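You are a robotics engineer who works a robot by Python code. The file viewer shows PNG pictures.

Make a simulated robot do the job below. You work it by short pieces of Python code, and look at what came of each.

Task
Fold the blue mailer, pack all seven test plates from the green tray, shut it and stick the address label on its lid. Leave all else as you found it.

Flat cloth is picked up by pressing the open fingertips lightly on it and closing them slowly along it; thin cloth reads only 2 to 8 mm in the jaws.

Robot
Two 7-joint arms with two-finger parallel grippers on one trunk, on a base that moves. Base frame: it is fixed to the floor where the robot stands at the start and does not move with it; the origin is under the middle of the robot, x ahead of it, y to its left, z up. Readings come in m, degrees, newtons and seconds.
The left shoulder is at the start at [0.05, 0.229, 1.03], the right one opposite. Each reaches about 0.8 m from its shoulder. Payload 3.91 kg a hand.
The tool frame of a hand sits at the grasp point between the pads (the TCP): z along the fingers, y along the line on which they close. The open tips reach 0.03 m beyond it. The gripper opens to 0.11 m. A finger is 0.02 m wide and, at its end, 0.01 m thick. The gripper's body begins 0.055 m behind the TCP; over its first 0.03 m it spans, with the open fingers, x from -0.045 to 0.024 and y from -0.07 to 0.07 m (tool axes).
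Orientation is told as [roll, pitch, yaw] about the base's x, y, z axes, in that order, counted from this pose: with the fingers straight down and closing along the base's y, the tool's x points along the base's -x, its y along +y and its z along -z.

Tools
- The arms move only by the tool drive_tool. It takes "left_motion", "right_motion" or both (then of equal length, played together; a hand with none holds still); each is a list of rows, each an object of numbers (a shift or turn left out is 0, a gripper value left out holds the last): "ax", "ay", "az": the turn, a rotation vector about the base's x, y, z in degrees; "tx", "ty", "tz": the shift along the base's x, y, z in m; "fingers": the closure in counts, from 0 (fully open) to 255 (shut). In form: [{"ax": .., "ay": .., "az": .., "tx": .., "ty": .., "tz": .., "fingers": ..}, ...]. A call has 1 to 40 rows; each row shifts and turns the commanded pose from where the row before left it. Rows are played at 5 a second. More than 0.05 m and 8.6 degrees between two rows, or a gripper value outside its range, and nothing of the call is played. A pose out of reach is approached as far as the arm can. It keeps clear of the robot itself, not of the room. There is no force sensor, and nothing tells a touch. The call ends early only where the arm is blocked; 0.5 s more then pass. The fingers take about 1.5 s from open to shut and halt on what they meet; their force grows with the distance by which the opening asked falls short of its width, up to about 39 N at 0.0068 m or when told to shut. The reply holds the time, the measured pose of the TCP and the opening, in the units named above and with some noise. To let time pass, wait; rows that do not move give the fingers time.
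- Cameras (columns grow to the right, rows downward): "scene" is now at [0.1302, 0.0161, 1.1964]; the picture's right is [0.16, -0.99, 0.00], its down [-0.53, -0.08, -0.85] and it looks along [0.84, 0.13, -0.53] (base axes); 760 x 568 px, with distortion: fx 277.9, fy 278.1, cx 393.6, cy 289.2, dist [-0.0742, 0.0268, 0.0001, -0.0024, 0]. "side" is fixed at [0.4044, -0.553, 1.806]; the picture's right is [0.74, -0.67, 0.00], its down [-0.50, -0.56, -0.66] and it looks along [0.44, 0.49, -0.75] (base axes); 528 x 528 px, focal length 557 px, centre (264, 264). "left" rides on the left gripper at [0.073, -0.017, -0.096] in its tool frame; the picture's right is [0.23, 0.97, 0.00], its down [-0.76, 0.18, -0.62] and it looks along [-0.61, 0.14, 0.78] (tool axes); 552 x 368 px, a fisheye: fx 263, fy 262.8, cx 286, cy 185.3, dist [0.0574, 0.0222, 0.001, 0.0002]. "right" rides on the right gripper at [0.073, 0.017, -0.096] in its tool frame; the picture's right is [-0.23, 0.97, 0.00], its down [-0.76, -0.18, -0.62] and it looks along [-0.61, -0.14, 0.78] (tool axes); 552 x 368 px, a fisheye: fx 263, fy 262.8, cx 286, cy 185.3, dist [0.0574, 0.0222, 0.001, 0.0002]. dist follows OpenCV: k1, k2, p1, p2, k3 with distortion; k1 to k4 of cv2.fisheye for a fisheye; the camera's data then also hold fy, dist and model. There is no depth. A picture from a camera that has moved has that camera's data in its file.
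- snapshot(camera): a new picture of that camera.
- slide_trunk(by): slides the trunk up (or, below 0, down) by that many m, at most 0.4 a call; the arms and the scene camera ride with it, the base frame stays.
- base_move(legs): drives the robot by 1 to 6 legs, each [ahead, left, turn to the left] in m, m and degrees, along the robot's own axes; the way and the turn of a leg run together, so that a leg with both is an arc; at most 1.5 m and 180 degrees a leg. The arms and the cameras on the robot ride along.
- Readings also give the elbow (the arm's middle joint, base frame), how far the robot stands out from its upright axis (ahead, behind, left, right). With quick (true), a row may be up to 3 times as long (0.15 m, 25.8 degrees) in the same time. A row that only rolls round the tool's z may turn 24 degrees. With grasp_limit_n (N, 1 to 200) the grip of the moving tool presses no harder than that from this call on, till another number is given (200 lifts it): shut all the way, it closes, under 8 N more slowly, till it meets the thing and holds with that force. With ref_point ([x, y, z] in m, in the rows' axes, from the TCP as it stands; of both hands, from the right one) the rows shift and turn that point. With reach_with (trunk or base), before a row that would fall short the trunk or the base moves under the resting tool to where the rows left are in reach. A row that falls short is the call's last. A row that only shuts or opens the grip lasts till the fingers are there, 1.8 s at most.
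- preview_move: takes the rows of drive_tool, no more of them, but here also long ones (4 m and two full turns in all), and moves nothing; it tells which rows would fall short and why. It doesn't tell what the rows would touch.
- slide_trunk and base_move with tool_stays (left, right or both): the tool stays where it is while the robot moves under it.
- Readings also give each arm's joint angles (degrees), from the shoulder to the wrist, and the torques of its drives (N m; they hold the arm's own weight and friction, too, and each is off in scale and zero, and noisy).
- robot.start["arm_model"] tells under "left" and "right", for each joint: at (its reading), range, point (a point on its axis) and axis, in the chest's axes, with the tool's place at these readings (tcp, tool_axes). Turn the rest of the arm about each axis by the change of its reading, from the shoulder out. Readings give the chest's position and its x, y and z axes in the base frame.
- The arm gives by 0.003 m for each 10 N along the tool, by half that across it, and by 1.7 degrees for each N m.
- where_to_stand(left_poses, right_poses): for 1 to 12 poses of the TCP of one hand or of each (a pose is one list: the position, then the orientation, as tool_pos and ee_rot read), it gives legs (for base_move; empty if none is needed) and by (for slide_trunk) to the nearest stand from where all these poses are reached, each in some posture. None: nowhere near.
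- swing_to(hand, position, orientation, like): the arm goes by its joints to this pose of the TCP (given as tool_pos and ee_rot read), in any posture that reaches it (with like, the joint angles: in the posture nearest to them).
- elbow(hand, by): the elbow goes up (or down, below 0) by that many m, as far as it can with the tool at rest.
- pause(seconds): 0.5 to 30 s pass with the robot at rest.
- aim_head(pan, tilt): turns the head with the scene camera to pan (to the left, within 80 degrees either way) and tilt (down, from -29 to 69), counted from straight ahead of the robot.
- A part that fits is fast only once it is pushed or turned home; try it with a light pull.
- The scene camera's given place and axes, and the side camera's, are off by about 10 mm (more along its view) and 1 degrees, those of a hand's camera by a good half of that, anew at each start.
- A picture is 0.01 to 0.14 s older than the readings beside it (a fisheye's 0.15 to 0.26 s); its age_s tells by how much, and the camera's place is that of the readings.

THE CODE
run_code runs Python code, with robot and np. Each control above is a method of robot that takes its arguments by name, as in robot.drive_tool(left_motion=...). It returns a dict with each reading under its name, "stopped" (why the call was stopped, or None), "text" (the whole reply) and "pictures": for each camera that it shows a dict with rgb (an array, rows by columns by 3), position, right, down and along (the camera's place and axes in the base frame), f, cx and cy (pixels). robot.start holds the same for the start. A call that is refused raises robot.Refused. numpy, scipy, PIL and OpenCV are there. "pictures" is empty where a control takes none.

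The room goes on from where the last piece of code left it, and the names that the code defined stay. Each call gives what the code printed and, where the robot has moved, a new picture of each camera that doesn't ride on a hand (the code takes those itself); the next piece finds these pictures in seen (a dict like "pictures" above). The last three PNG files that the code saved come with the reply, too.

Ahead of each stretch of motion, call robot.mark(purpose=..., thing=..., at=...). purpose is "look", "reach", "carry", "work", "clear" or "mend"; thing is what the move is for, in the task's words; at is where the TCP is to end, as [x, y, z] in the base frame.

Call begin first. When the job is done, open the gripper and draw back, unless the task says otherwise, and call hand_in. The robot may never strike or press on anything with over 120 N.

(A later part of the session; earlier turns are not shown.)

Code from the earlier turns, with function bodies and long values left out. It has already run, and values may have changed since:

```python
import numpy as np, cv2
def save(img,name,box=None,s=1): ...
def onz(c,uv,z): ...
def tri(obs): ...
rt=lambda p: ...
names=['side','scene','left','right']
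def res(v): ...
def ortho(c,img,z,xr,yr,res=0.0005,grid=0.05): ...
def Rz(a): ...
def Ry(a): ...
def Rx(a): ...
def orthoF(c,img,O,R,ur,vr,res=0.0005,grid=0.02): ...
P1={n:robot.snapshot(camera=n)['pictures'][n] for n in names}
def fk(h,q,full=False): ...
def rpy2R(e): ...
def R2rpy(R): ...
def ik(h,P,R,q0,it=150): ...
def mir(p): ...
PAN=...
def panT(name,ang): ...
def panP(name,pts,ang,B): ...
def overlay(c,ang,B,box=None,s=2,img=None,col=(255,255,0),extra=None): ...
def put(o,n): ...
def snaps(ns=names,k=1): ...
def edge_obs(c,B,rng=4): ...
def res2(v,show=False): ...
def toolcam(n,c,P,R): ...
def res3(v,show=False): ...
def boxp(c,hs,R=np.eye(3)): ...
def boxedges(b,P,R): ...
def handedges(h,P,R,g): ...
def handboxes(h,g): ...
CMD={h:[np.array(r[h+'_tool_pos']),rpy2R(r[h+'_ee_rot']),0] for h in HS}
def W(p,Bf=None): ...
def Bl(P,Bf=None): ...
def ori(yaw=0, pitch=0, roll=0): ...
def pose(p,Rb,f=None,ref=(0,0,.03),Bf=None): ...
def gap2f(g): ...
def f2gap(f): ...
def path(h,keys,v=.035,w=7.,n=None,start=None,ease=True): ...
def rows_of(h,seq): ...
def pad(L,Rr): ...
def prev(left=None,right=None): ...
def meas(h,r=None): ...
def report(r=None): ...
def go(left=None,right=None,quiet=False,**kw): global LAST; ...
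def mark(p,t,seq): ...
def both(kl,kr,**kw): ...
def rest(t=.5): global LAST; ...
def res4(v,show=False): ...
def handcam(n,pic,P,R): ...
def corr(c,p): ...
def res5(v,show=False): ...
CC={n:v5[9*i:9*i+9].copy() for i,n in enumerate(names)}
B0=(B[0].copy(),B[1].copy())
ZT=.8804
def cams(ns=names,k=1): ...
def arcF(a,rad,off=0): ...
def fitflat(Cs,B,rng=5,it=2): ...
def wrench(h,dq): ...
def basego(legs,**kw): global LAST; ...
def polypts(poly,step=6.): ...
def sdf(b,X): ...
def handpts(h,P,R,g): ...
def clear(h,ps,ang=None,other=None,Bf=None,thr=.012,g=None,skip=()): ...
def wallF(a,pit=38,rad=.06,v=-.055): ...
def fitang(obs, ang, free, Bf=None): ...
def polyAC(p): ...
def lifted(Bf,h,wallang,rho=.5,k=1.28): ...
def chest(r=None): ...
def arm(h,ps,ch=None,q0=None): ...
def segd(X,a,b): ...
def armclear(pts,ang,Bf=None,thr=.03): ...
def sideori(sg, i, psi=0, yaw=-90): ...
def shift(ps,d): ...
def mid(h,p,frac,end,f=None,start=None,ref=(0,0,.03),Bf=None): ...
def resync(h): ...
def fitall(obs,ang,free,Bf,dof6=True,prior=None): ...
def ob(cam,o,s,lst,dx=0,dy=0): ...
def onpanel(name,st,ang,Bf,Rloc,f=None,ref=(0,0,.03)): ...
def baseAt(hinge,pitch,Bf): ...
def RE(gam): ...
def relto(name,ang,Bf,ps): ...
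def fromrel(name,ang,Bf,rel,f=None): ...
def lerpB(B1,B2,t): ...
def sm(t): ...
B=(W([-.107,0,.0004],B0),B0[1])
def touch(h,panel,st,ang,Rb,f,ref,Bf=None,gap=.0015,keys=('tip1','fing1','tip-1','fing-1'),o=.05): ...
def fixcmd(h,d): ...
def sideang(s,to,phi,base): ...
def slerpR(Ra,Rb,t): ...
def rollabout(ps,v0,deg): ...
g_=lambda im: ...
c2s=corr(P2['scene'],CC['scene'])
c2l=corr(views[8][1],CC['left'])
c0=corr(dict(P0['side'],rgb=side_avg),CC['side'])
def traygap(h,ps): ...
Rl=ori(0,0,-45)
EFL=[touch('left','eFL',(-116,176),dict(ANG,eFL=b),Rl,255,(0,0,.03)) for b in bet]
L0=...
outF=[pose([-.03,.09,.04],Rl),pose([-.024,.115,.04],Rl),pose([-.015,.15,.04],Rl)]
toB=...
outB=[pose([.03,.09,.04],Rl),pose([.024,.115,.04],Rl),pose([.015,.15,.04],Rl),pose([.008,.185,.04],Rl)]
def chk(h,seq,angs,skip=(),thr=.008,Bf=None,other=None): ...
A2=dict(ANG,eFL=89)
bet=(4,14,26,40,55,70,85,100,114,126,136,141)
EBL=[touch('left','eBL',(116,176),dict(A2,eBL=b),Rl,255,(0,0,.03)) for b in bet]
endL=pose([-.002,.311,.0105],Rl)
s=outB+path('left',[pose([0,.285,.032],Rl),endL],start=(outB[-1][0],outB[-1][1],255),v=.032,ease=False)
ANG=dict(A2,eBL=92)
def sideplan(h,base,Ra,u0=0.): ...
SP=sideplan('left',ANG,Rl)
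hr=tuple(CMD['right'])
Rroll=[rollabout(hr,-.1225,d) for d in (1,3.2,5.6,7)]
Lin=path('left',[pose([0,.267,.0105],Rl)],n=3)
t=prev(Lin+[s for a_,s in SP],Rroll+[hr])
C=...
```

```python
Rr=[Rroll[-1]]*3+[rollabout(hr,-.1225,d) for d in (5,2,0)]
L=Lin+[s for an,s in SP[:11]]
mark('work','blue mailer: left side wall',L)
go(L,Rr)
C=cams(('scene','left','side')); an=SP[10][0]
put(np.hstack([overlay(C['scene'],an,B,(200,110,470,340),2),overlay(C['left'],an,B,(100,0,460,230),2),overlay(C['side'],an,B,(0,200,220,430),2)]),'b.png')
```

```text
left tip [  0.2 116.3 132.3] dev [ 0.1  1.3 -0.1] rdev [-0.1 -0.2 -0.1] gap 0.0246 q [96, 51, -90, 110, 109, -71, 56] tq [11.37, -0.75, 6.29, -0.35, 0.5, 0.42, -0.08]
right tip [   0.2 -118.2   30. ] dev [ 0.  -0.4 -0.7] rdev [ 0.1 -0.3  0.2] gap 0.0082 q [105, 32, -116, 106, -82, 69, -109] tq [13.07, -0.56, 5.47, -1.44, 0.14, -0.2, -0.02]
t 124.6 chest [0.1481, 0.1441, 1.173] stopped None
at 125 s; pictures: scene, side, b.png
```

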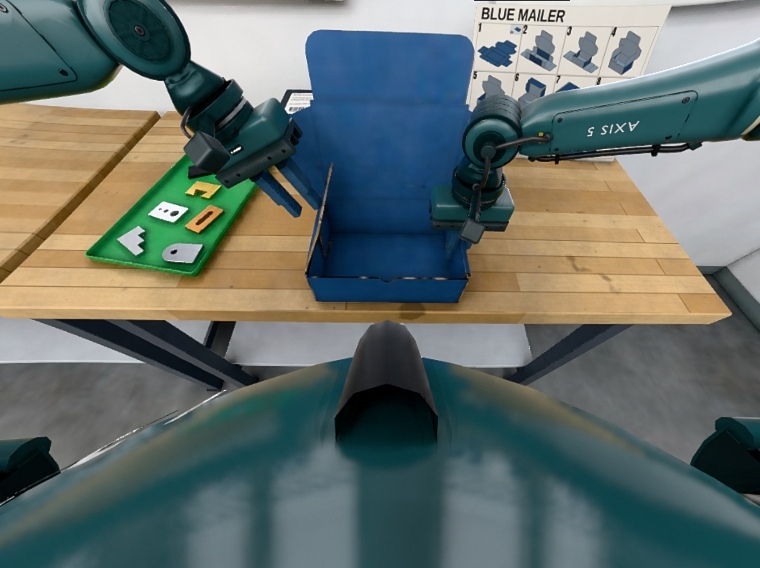

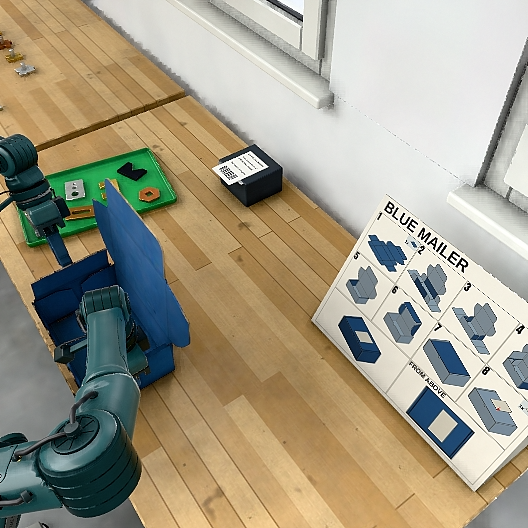

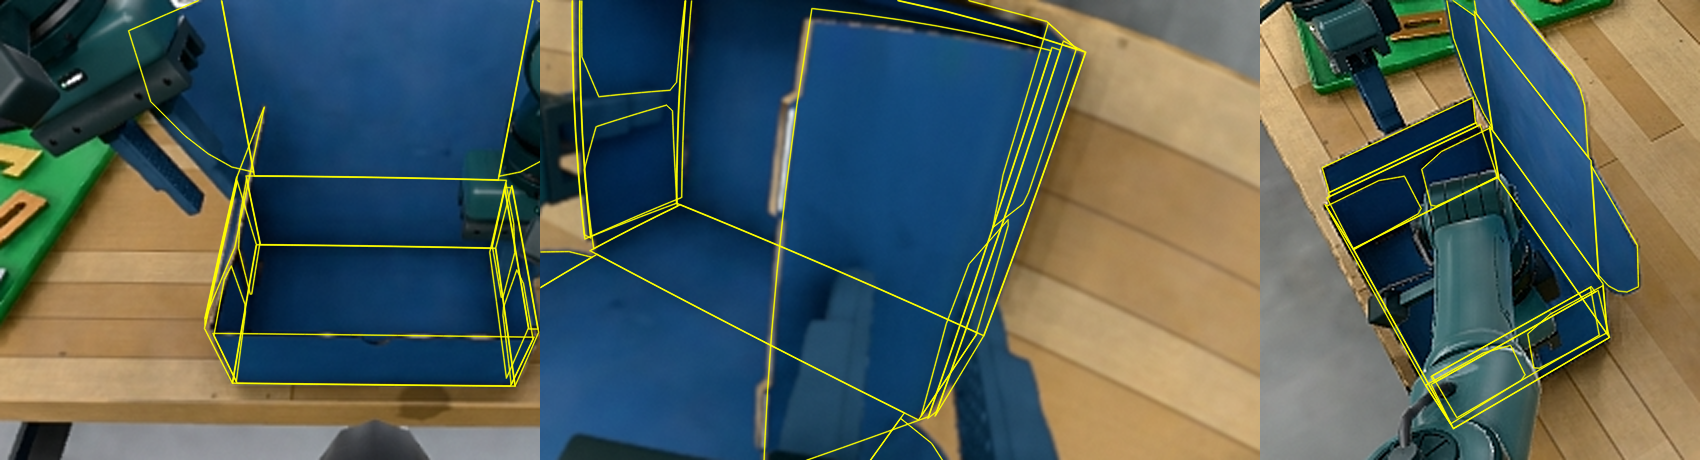

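```python
L=[s for an,s in SP[11:22]]
mark('work','blue mailer: left side wall',[SP[-1][1]])
go(L)
c=cams(('left',))['left']; o1=overlay(c,SP[21][0],B,(100,0,460,270),2)
ok=np.linalg.norm(meas('left')[0]-CMD['left'][0])<.005
if ok:
    L=[s for an,s in SP[22:]]; s=(L[-1][0]+B[1]@np.array([0,.001,0]),L[-1][1],255)
    go(L+[s]*4,grasp_limit_n=200)
C=cams(('scene','left'),2)
put(np.hstack([o1,g_(overlay(C['left'],None,B,(150,0,420,270),2))]),'b.png')
```

```text
left tip [-1.7 96.9 46.6] dev [-1.9 -0.9  0.1] rdev [ 0.3 -0.4  0.1] gap 0.0523 q [93, 36, -101, 107, 92, -74, 69] tq [12.79, -0.28, 5.15, -0.66, -0.07, -0.21, -0.02]
right tip [   0.1 -118.2   30. ] dev [ 0.  -0.3 -0.7] rdev [-0.1 -0.2  0.1] gap 0.0082 q [104, 31, -117, 106, -84, 68, -109] tq [12.6, -0.48, 5.39, -1.8, 0.24, -0.05, -0.01]
t 127.2 chest [0.148, 0.1442, 1.1834] stopped None
left tip [  0.1 113.7  34.9] dev [-0.  -3.2  4.4] rdev [-1.6 -0.2 -0.1] gap 0.0159 q [94, 35, -103, 106, 90, -77, 70] tq [9.79, 2.05, 1.65, -1.61, -1.01, -1.62, -0.17]
right tip [  -0.1 -118.3   30. ] dev [-0.3 -0.4 -0.7] rdev [-0.  -0.3 -0.1] gap 0.0082 q [104, 31, -117, 106, -83, 68, -109] tq [12.16, -0.08, 4.97, -2.16, -0.13, -0.09, -0.05]
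t 129.1 chest [0.148, 0.1438, 1.1838] stopped None
at 129 s; pictures: scene, side, b.png
```

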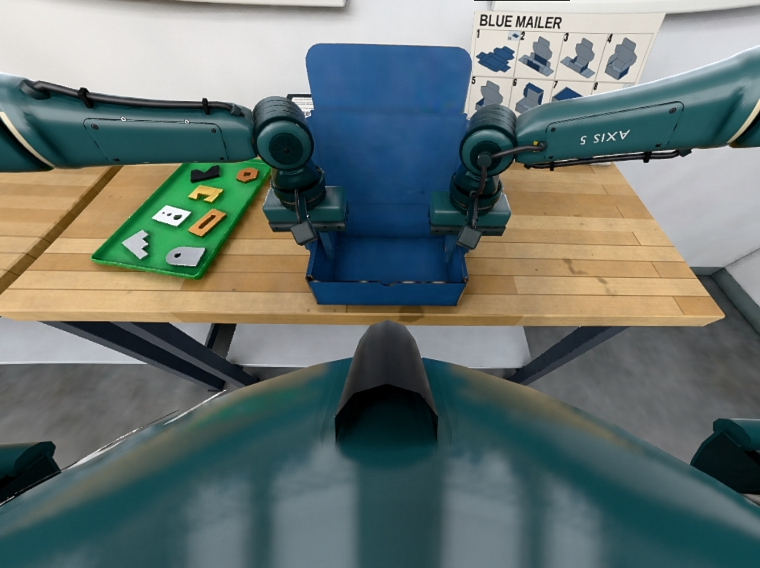

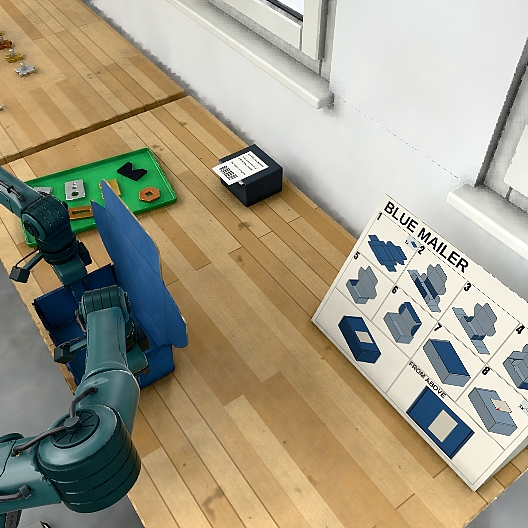

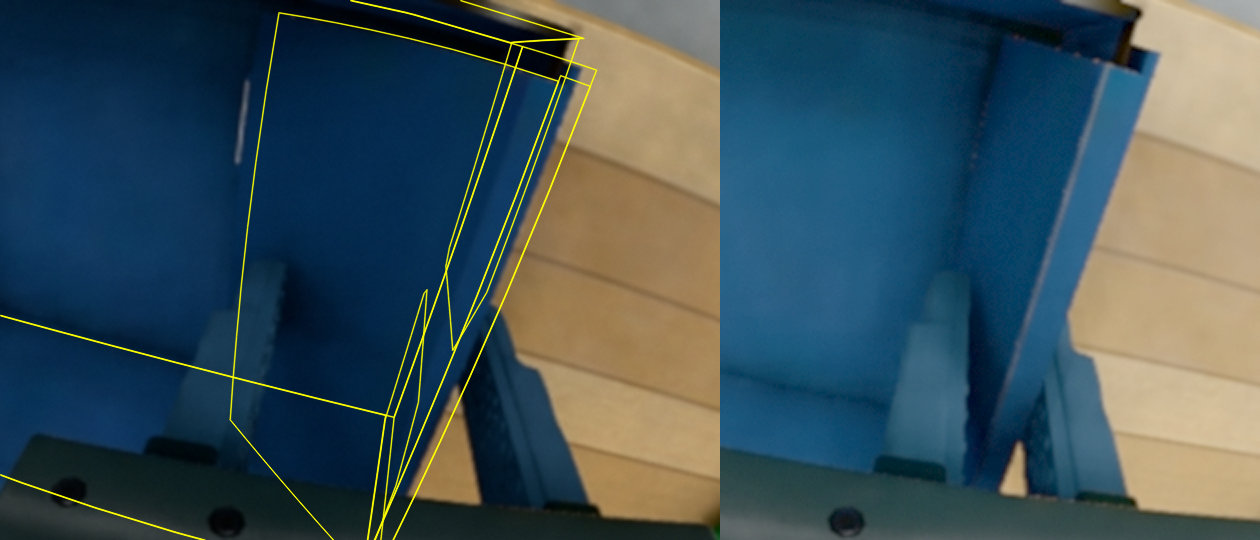

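```python
P,R,_=CMD['left']; s=(P+[0,0,.0055],R,255)
mark('work','blue mailer: left side wall',[s])
go([s,s,s])
C=cams(('scene','left'),2)
put(g_(np.hstack([overlay(C['scene'],None,B,(290,210,390,310),5),overlay(C['left'],None,B,(150,0,400,250),2)])),'b.png')
```

```text
left tip [ -0.4 115.4  35.6] dev [-0.4 -2.2 -0.4] rdev [-0.1 -0.1  0.1] gap 0.0086 q [94, 35, -103, 106, 90, -78, 71] tq [13.63, -0.6, 5.97, -0.31, 0.11, -0.17, -0.03]
right tip [  -0.6 -119.4   30.6] dev [-0.6 -1.5 -0.1] rdev [ 0.  -0.1  0.1] gap 0.0082 q [104, 31, -117, 106, -83, 68, -109] tq [12.42, 0.87, 5.24, -1.78, -0.19, -0.26, -0.02]
t 130.2 chest [0.1483, 0.1442, 1.1834] stopped None
at 130 s; pictures: scene, side, b.png
```

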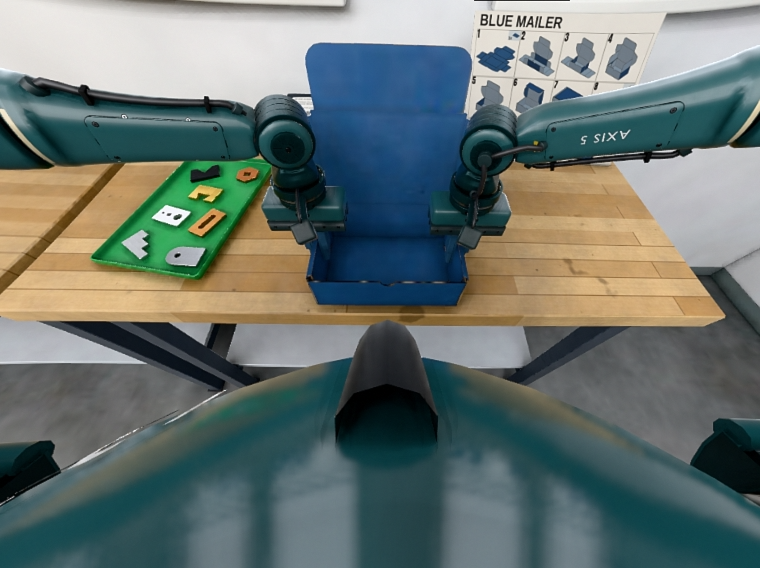

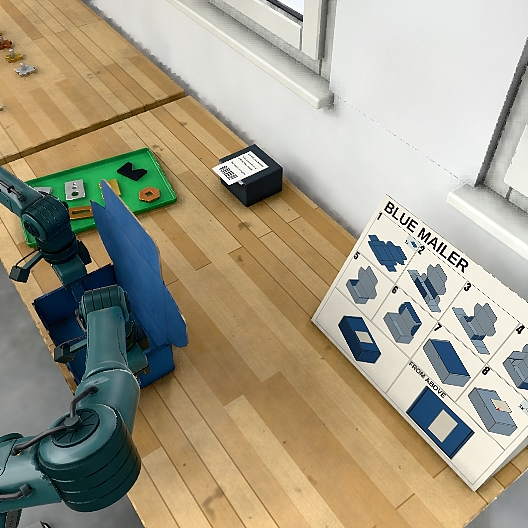

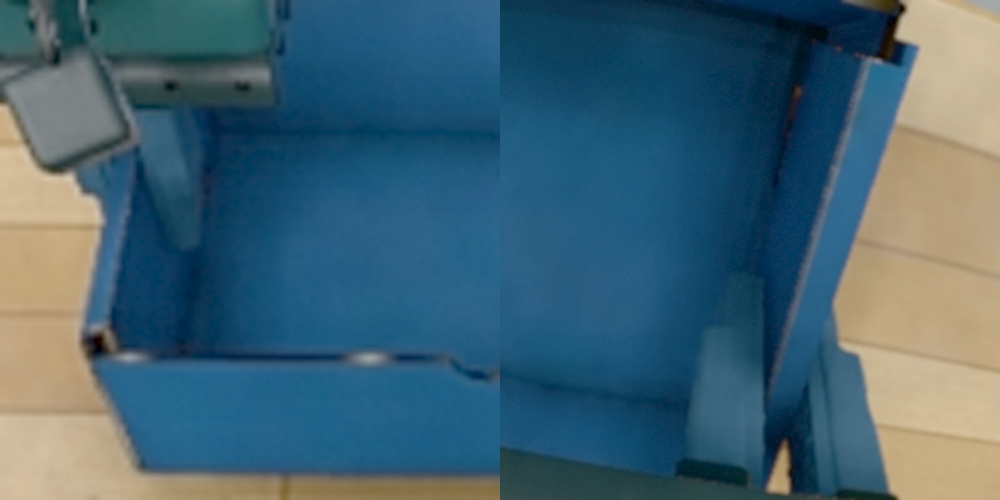

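```python
def plane(z): return np.r_[B0[0][:2],ZT+z]
ims=[orthoF(c,c['rgb'],plane(.009),B0[1],(-.15,.27),(.28,.58),.0007,grid=.05) for c in (c0,c2s,c2l)]
put(np.hstack(ims),'a.png')
ims=[orthoF(c,c['rgb'],plane(.072),B0[1],(.27,.47),(.13,.33),.0005,grid=.02) for c in (c0,c2s,corr(P1['scene'],CC['scene']))]
put(np.hstack(ims),'b.png')
```

```text
at 130 s; pictures: a.png, b.png
```

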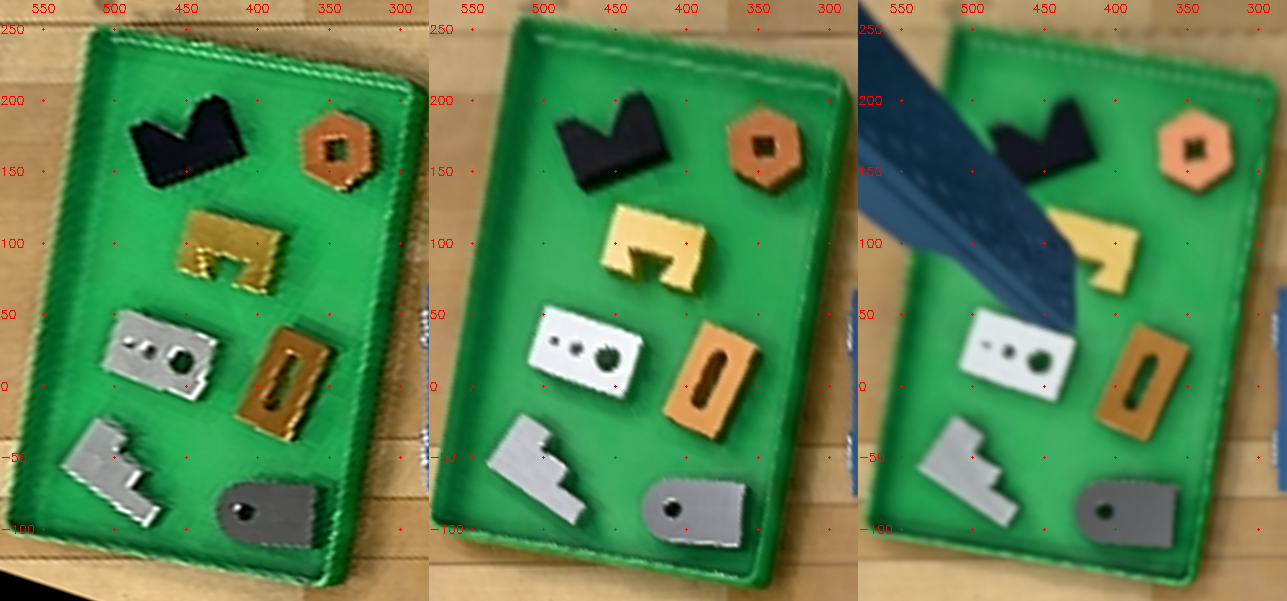

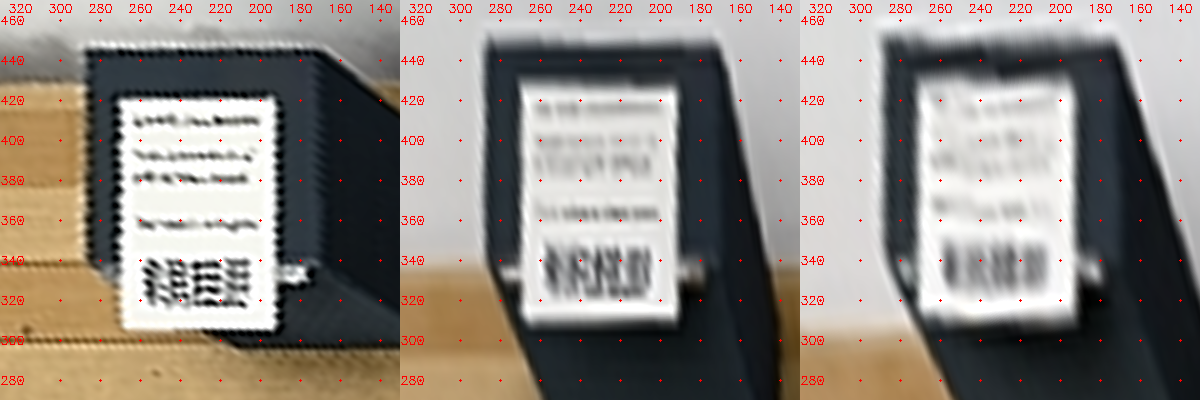

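```python
Bt=(W([.03,.04,.0004],B0),B0[1]); d=Bt[0]-B[0]
def carry(h):
    P,R,f=CMD[h]; return [(P+d*.08+[0,0,.005],R,f),(P+d*.92+[0,0,.005],R,f),(P+d,R,f)]
L=path('left',carry('left'),n=9); Rr=path('right',carry('right'),n=9)
t=prev(L,Rr)
if 'every row' in t:
    mark('carry','blue mailer',L); go(L,Rr,quiet=True); B=Bt
    mark('clear','blue mailer',L)
    go([(CMD['left'][0],CMD['left'][1],gap2f(.035))],[(CMD['right'][0],CMD['right'][1],gap2f(.035))])
    ANG=dict(F=87,B=85,lid=0,eBR=90,eFR=90,eFL=90,eBL=90,oR=90,sR=90,iR=90,oL=90,sL=90,iL=90)
    C=cams(k=2)
    put(g_(np.hstack([overlay(C['left'],None,B,(150,0,420,250),2),overlay(C['right'],None,B,(130,0,400,250),2)])),'a.png')
    put(overlay(C['scene'],ANG,B,(240,30,480,260),3),'b.png')
```

```text
9 rows: every row is in reach
left tip [ -0.9 116.5  35.3] dev [-0.9 -1.1 -0.7] rdev [-0.1 -0.   0.1] gap 0.0357 q [90, 26, -100, 69, 94, -81, 43] tq [16.31, -0.61, 5.77, -0.75, 0.1, -0.06, -0.06]
right tip [   0.1 -120.9   31.1] dev [ 0.1 -2.9  0.4] rdev [-0.1  0.  -0.1] gap 0.0346 q [95, 13, -111, 63, -76, 75, -132] tq [16.94, 0.33, 5.46, -2.43, -0.05, -0.01, -0.01]
t 133.2 chest [0.1482, 0.1445, 1.1882] stopped None
at 133 s; pictures: scene, side, a.png, b.png
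```

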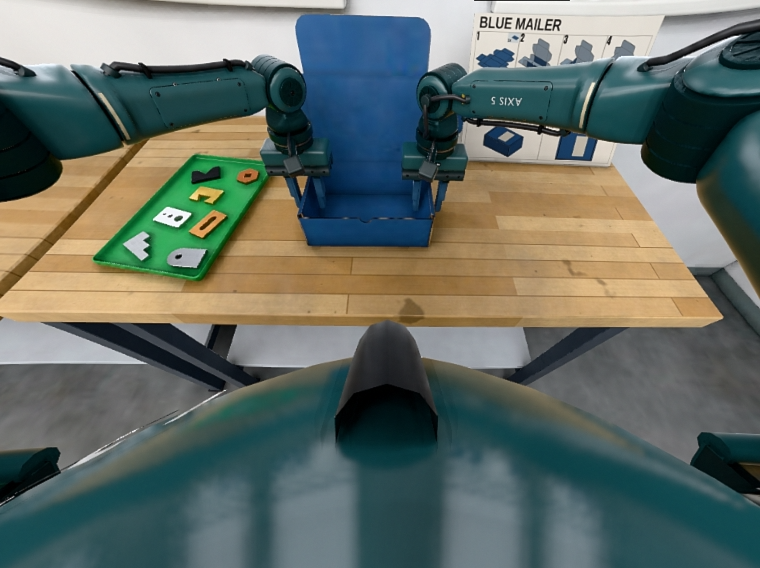

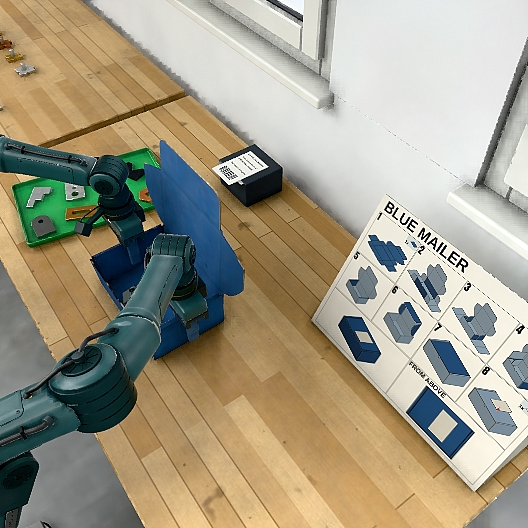

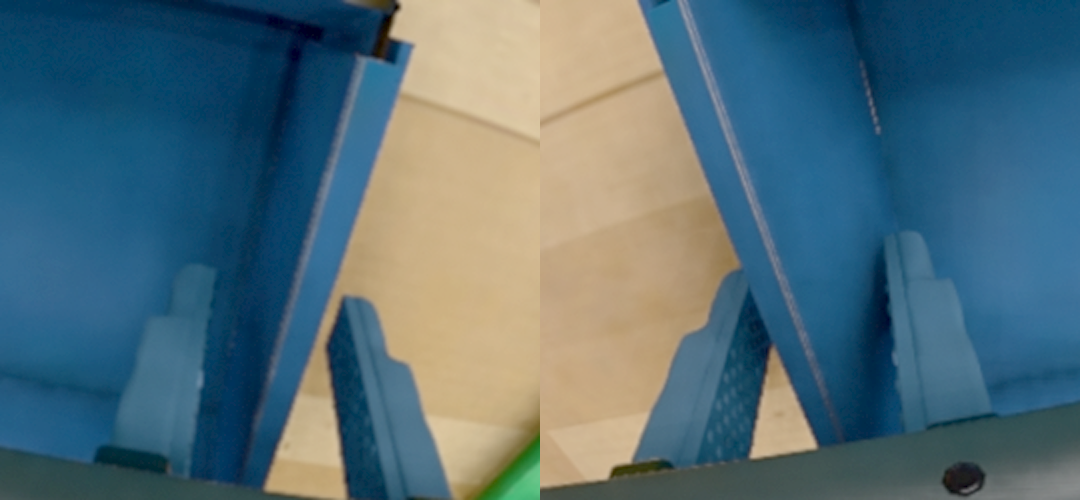

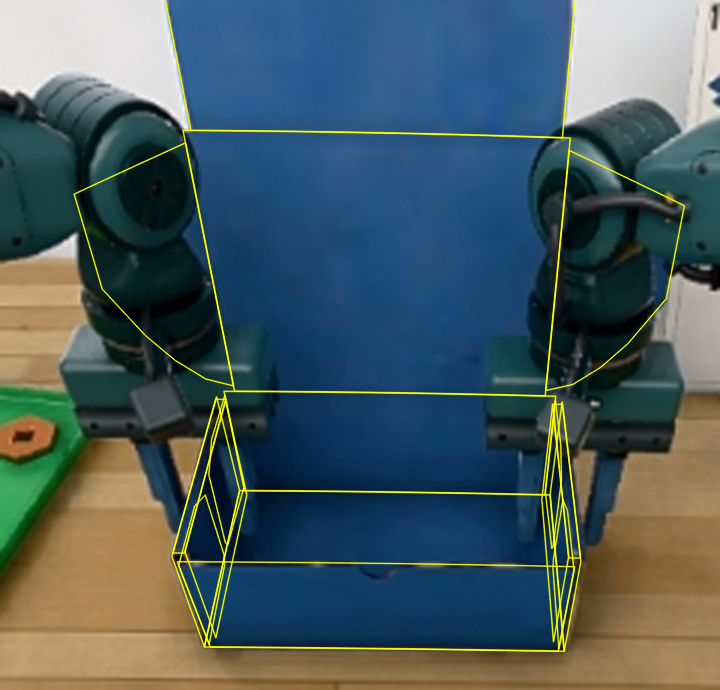

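```python
report()
print(B,B0)
```

```text
left tip [ -0.9 116.5  35.3] dev [-0.9 -1.1 -0.7] rdev [-0.1 -0.   0.1] gap 0.0357 q [90, 26, -100, 69, 94, -81, 43] tq [16.31, -0.61, 5.77, -0.75, 0.1, -0.06, -0.06]
right tip [   0.1 -120.9   31.1] dev [ 0.1 -2.9  0.4] rdev [-0.1  0.  -0.1] gap 0.0346 q [95, 13, -111, 63, -76, 75, -132] tq [16.94, 0.33, 5.46, -2.43, -0.05, -0.01, -0.01]
t 133.2 chest [0.1482, 0.1445, 1.1882] stopped None
(array([0.7176, 0.1263, 0.8819]), array([[ 0.9941,  0.1089,  0.    ],
       [-0.1089,  0.9941, -0.    ],
       [-0.    ,  0.    ,  1.    ]])) (array([0.6834, 0.0898, 0.8815]), array([[ 0.9941,  0.1089,  0.    ],
       [-0.1089,  0.9941, -0.    ],
       [-0.    ,  0.    ,  1.    ]]))
at 133 s; pictures: none, as the robot has not moved
```

```python
C=cams()
print(names, CMD)
save('a.png',overlay(C['scene'],None,B,s=1.6)) if False else None
```

```text
['side', 'scene', 'left', 'right'] {'left': [array([0.7304, 0.2433, 0.9479]), array([[-0.9941,  0.1089,  0.    ],
       [ 0.1089,  0.9941,  0.    ],
       [ 0.    ,  0.    , -1.    ]]), 174.0], 'right': [array([0.7047, 0.0091, 0.9426]), array([[-0.9941,  0.1089,  0.    ],
       [ 0.1089,  0.9941,  0.    ],
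       [ 0.    ,  0.    , -1.    ]]), 174.0]}
at 133 s; pictures: none, as the robot has not moved
```

```python
save(C['scene']['rgb'],'a.png',s=1.6); save(C['side']['rgb'],'b.png',s=2)
put(np.vstack([cv2.resize(C['left']['rgb'],None,fx=1.6,fy=1.6,interpolation=cv2.INTER_CUBIC),cv2.resize(C['right']['rgb'],None,fx=1.6,fy=1.6,interpolation=cv2.INTER_CUBIC)]),'c.png')
```

```text
at 133 s; pictures: a.png, b.png, c.png
```

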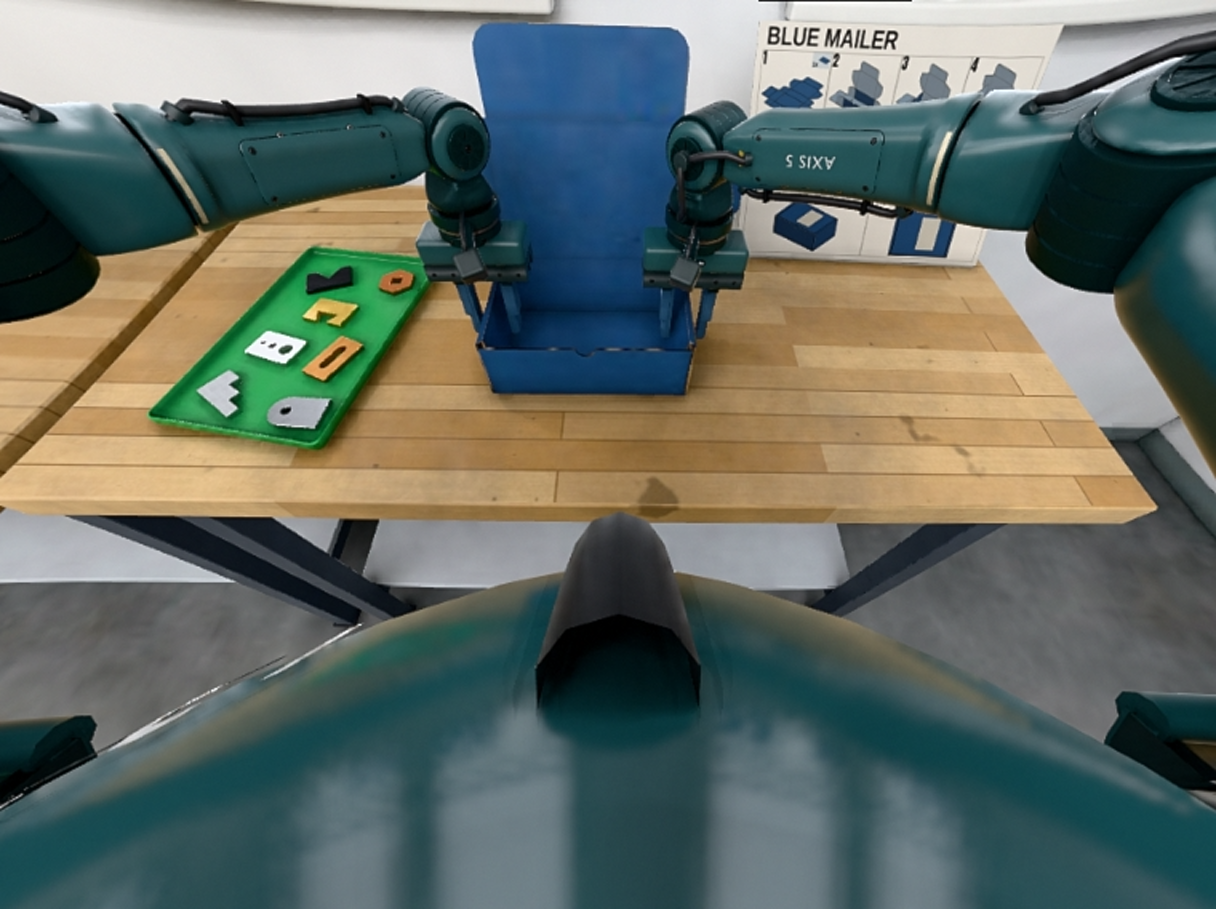

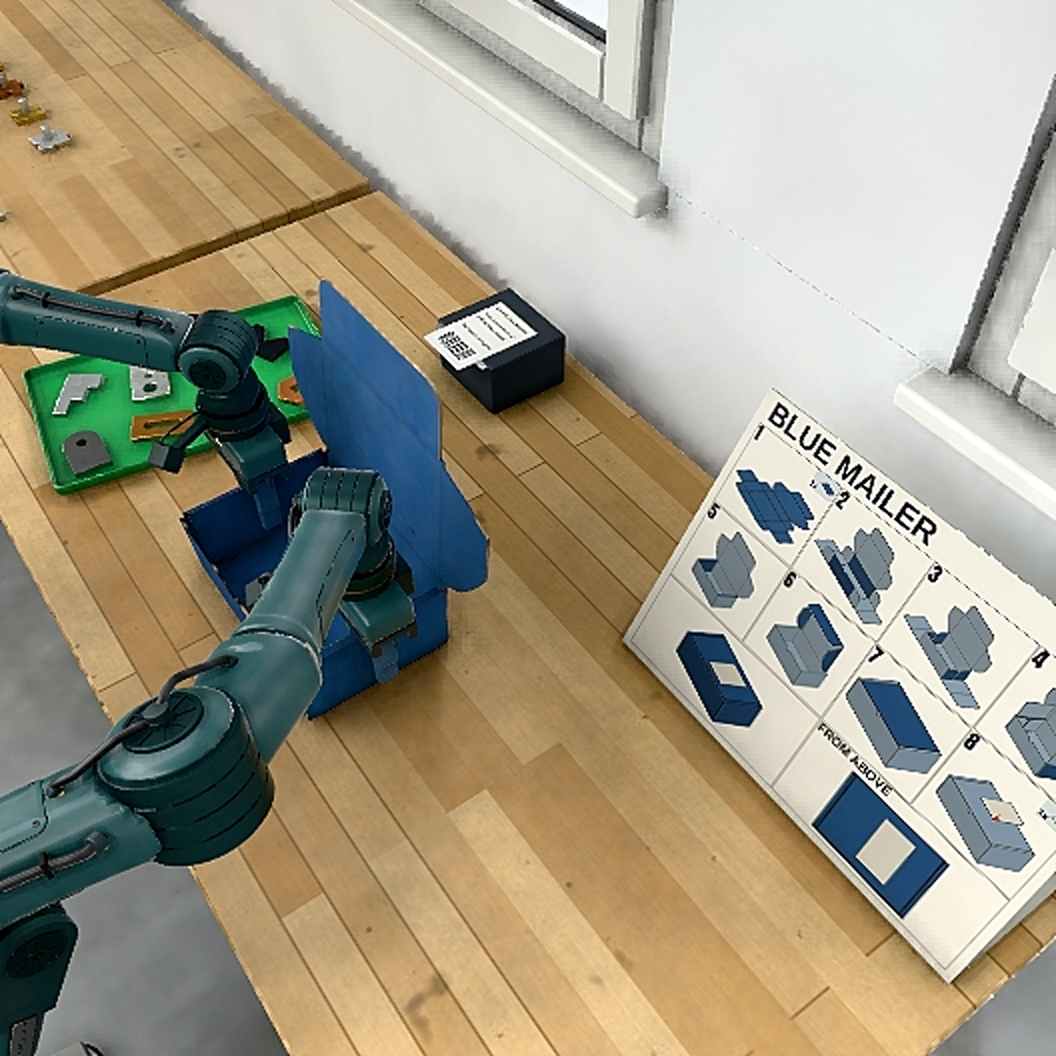

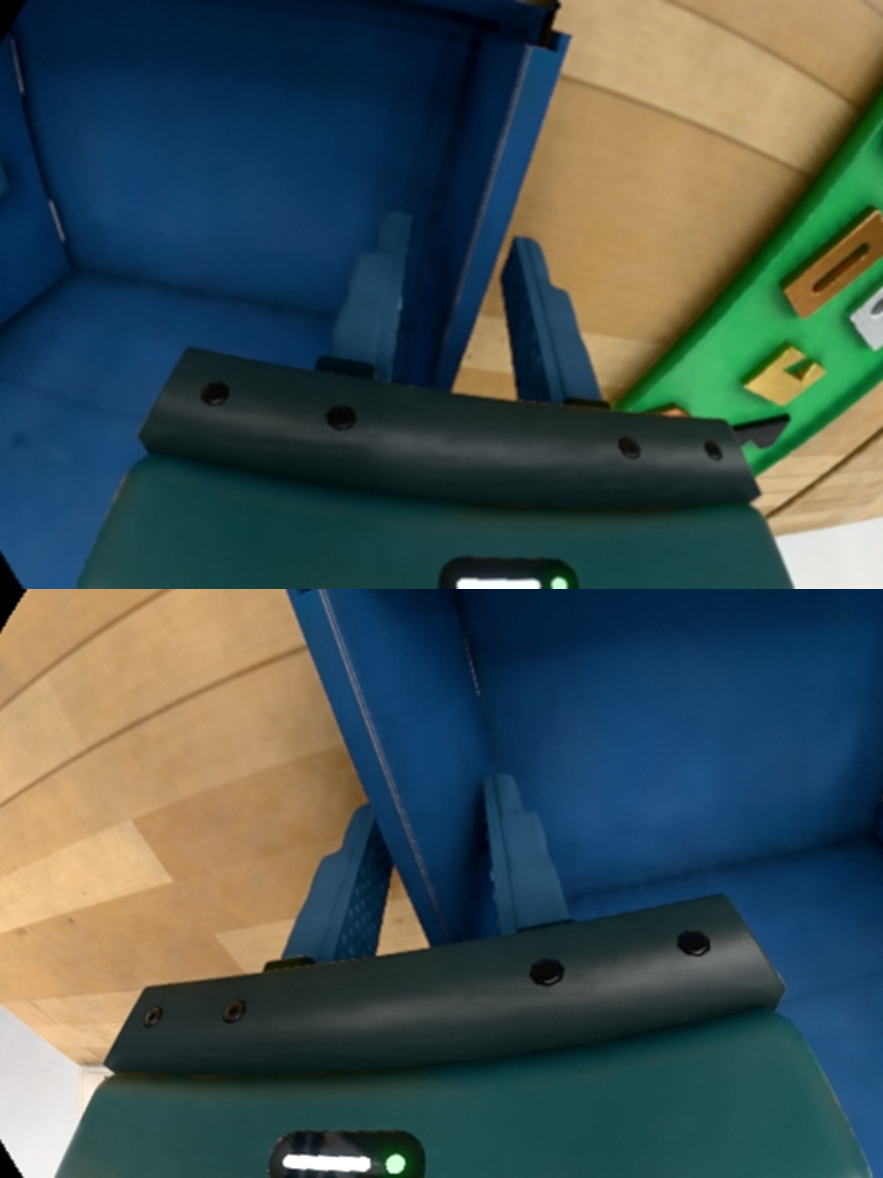

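```python
C=cams(k=4)
a=overlay(C['left'],ANG,B,box=(0,0,360,260),s=3,img=g_(C['left']['rgb']))
b=overlay(C['right'],ANG,B,box=(170,0,552,260),s=3,img=g_(C['right']['rgb']))
put(a,'a.png'); put(b,'b.png')
put(np.hstack([cv2.resize(g_(C['left']['rgb'])[0:260,0:120],None,fx=4,fy=4,interpolation=cv2.INTER_CUBIC),cv2.resize(g_(C['right']['rgb'])[0:260,180:360],None,fx=4,fy=4,interpolation=cv2.INTER_CUBIC)]),'c.png')
for n in ('iR','iL','sR','oR'): print(n,PAN[n])
```

```text
iR ('sR', (0, -209), (-1, 0), [(-76, -209), (76, -209), (73, -288.5), (-73, -288.5)])
iL ('sL', (0, 209), (1, 0), [(-76, 209), (76, 209), (73, 288.5), (-73, 288.5)])
sR ('oR', (0, -202), (-1, 0), [(-77, -202), (77, -202), (77, -209), (-77, -209)])
oR ('base', (0, -121), (-1, 0), [(-80, -121), (80, -121), (80, -202), (-80, -202)])
at 133 s; pictures: a.png, b.png, c.png
```

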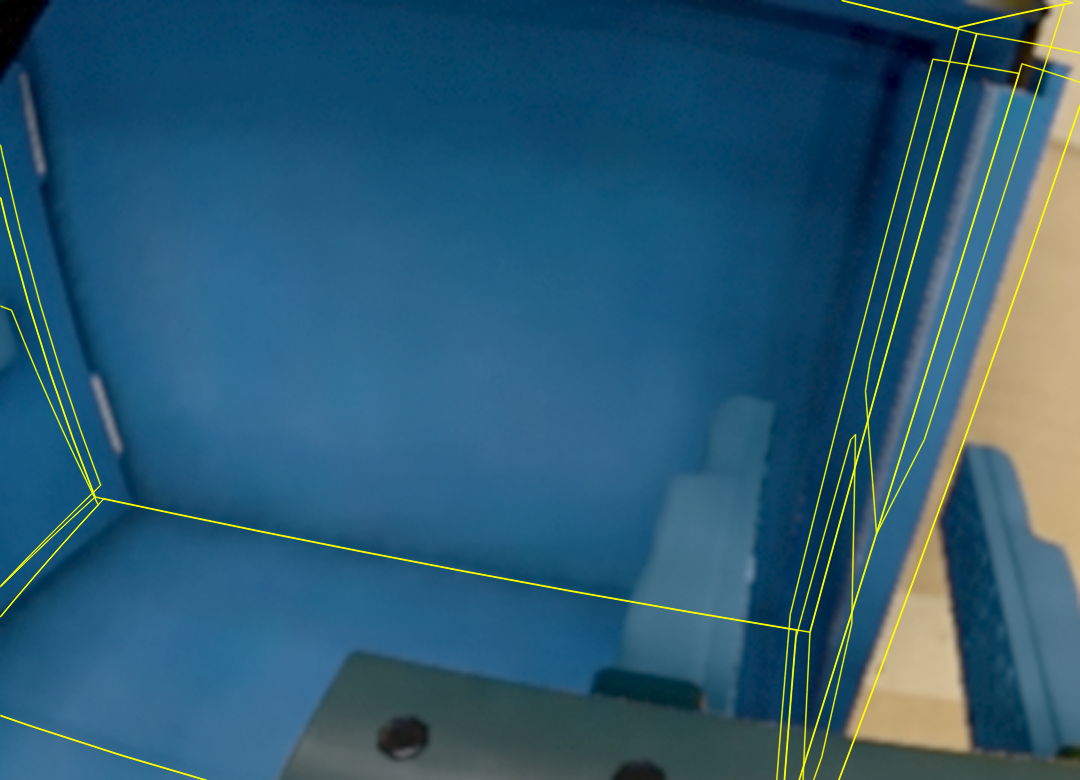

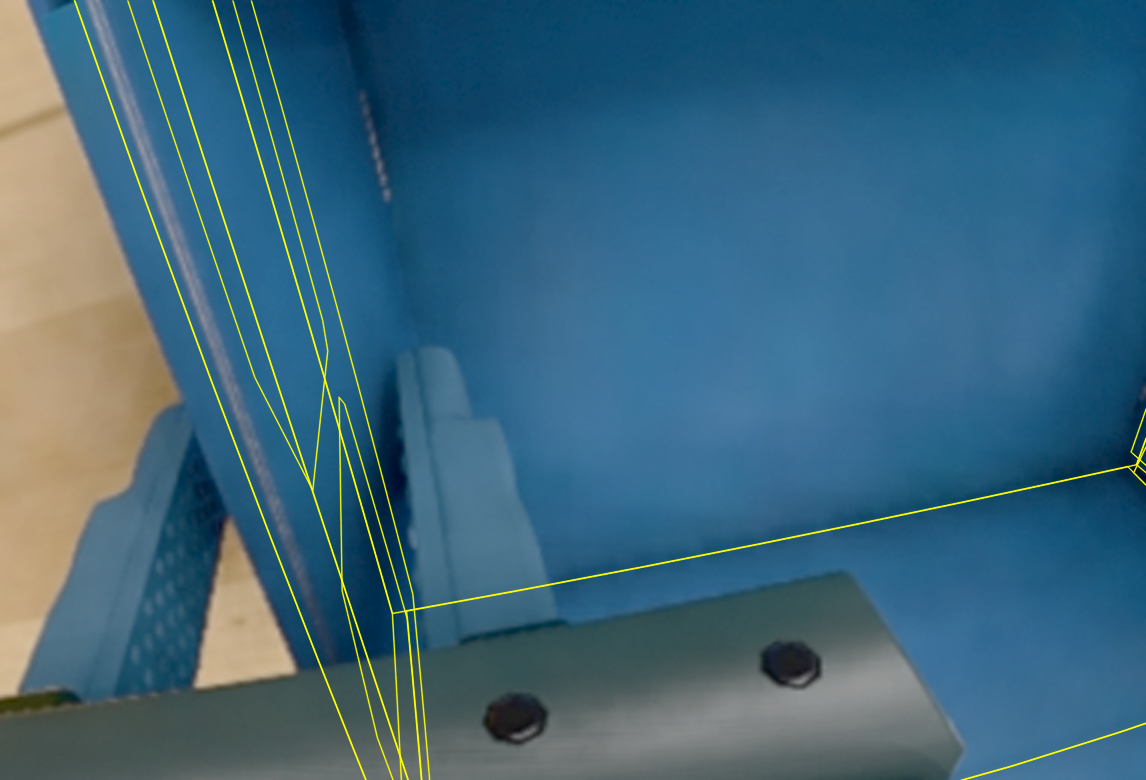

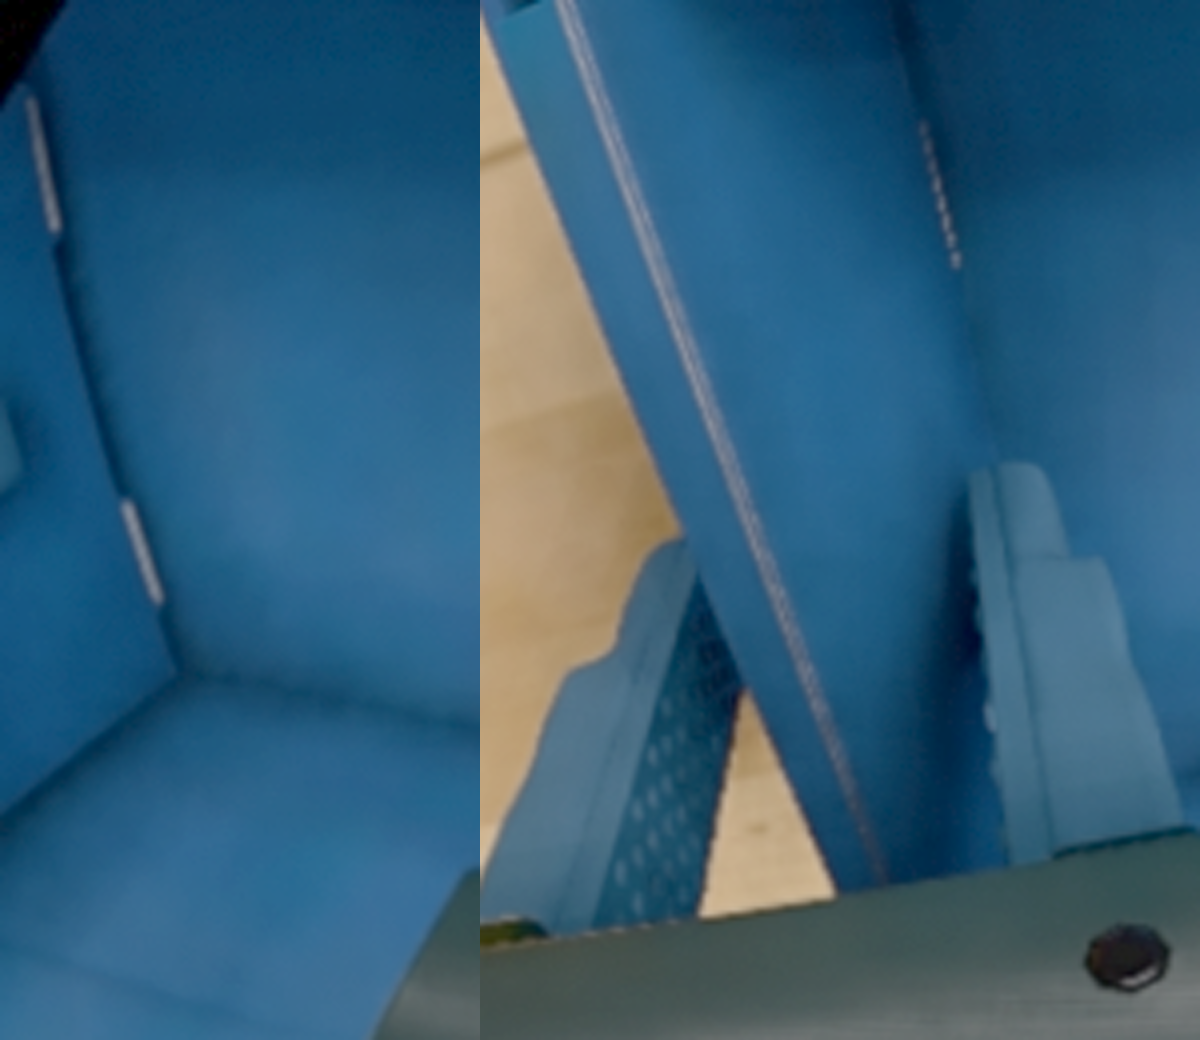

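```python
L_,R_=C['left'],C['right']
def px(x,y,s,ox=0,oy=0): return np.array([(x+.5)/s-.5+ox,(y+.5)/s-.5+oy])
for a,b in (((22,72),(363,90)),((44,175),(389,202))):
    X,e=tri([(L_,px(*a,3)),(R_,px(*b,3,170))]); print((Bl(X)*1000).round(1),e)
for a in ((22,72),(44,175),(95,375),(120,452),(130,510)): print('L',(Bl(onz(L_,px(*a,3),ZT+.004))*1000).round(1))
for a in ((363,90),(389,202),(345,20)): print('R',(Bl(onz(R_,px(*a,3,170),ZT+.004))*1000).round(1))
for a in ((895,65),(860,220),(940,50)): print('Lleft',(Bl(onz(L_,px(*a,3),ZT+.004))*1000).round(1))
a=overlay(R_,ANG,B,box=(432,0,552,260),s=4,img=g_(R_['rgb']))
put(np.hstack([a,cv2.resize(g_(R_['rgb'])[0:260,432:552],None,fx=4,fy=4,interpolation=cv2.INTER_CUBIC)]),'a.png')
put(cv2.resize(g_(L_['rgb'])[0:200,230:380],None,fx=6,fy=6,interpolation=cv2.INTER_CUBIC),'b.png')
S=C['scene']; put(np.vstack([overlay(S,ANG,B,box=(280,160,460,260),s=6,img=g_(S['rgb'])),cv2.resize(g_(S['rgb'])[160:260,280:460],None,fx=6,fy=6,interpolation=cv2.INTER_CUBIC)]),'c.png')
```

```text
[-51.8 -98.3   3.1] [array([0. , 0.4]), array([-0.1, -0.5])]
[-27.6 -98.4   2. ] [array([-0.1, -1.7]), array([0.6, 2.1])]
L [-52.  -99.1   2.5]
L [-26.4 -98.    2.5]
L [ 31.1 -98.    2.5]
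L [ 57.3 -97.9   2.5]
L [  80.2 -103.     2.5]
R [-51.4 -98.3   2.5]
R [-29.  -98.4   2.5]
R [-64.8 -98.5   2.5]
Lleft [-70.1 107.3   2.5]
Lleft [-38.2 108.1   2.5]
Lleft [-75.  114.9   2.5]
at 133 s; pictures: a.png, b.png, c.png
```

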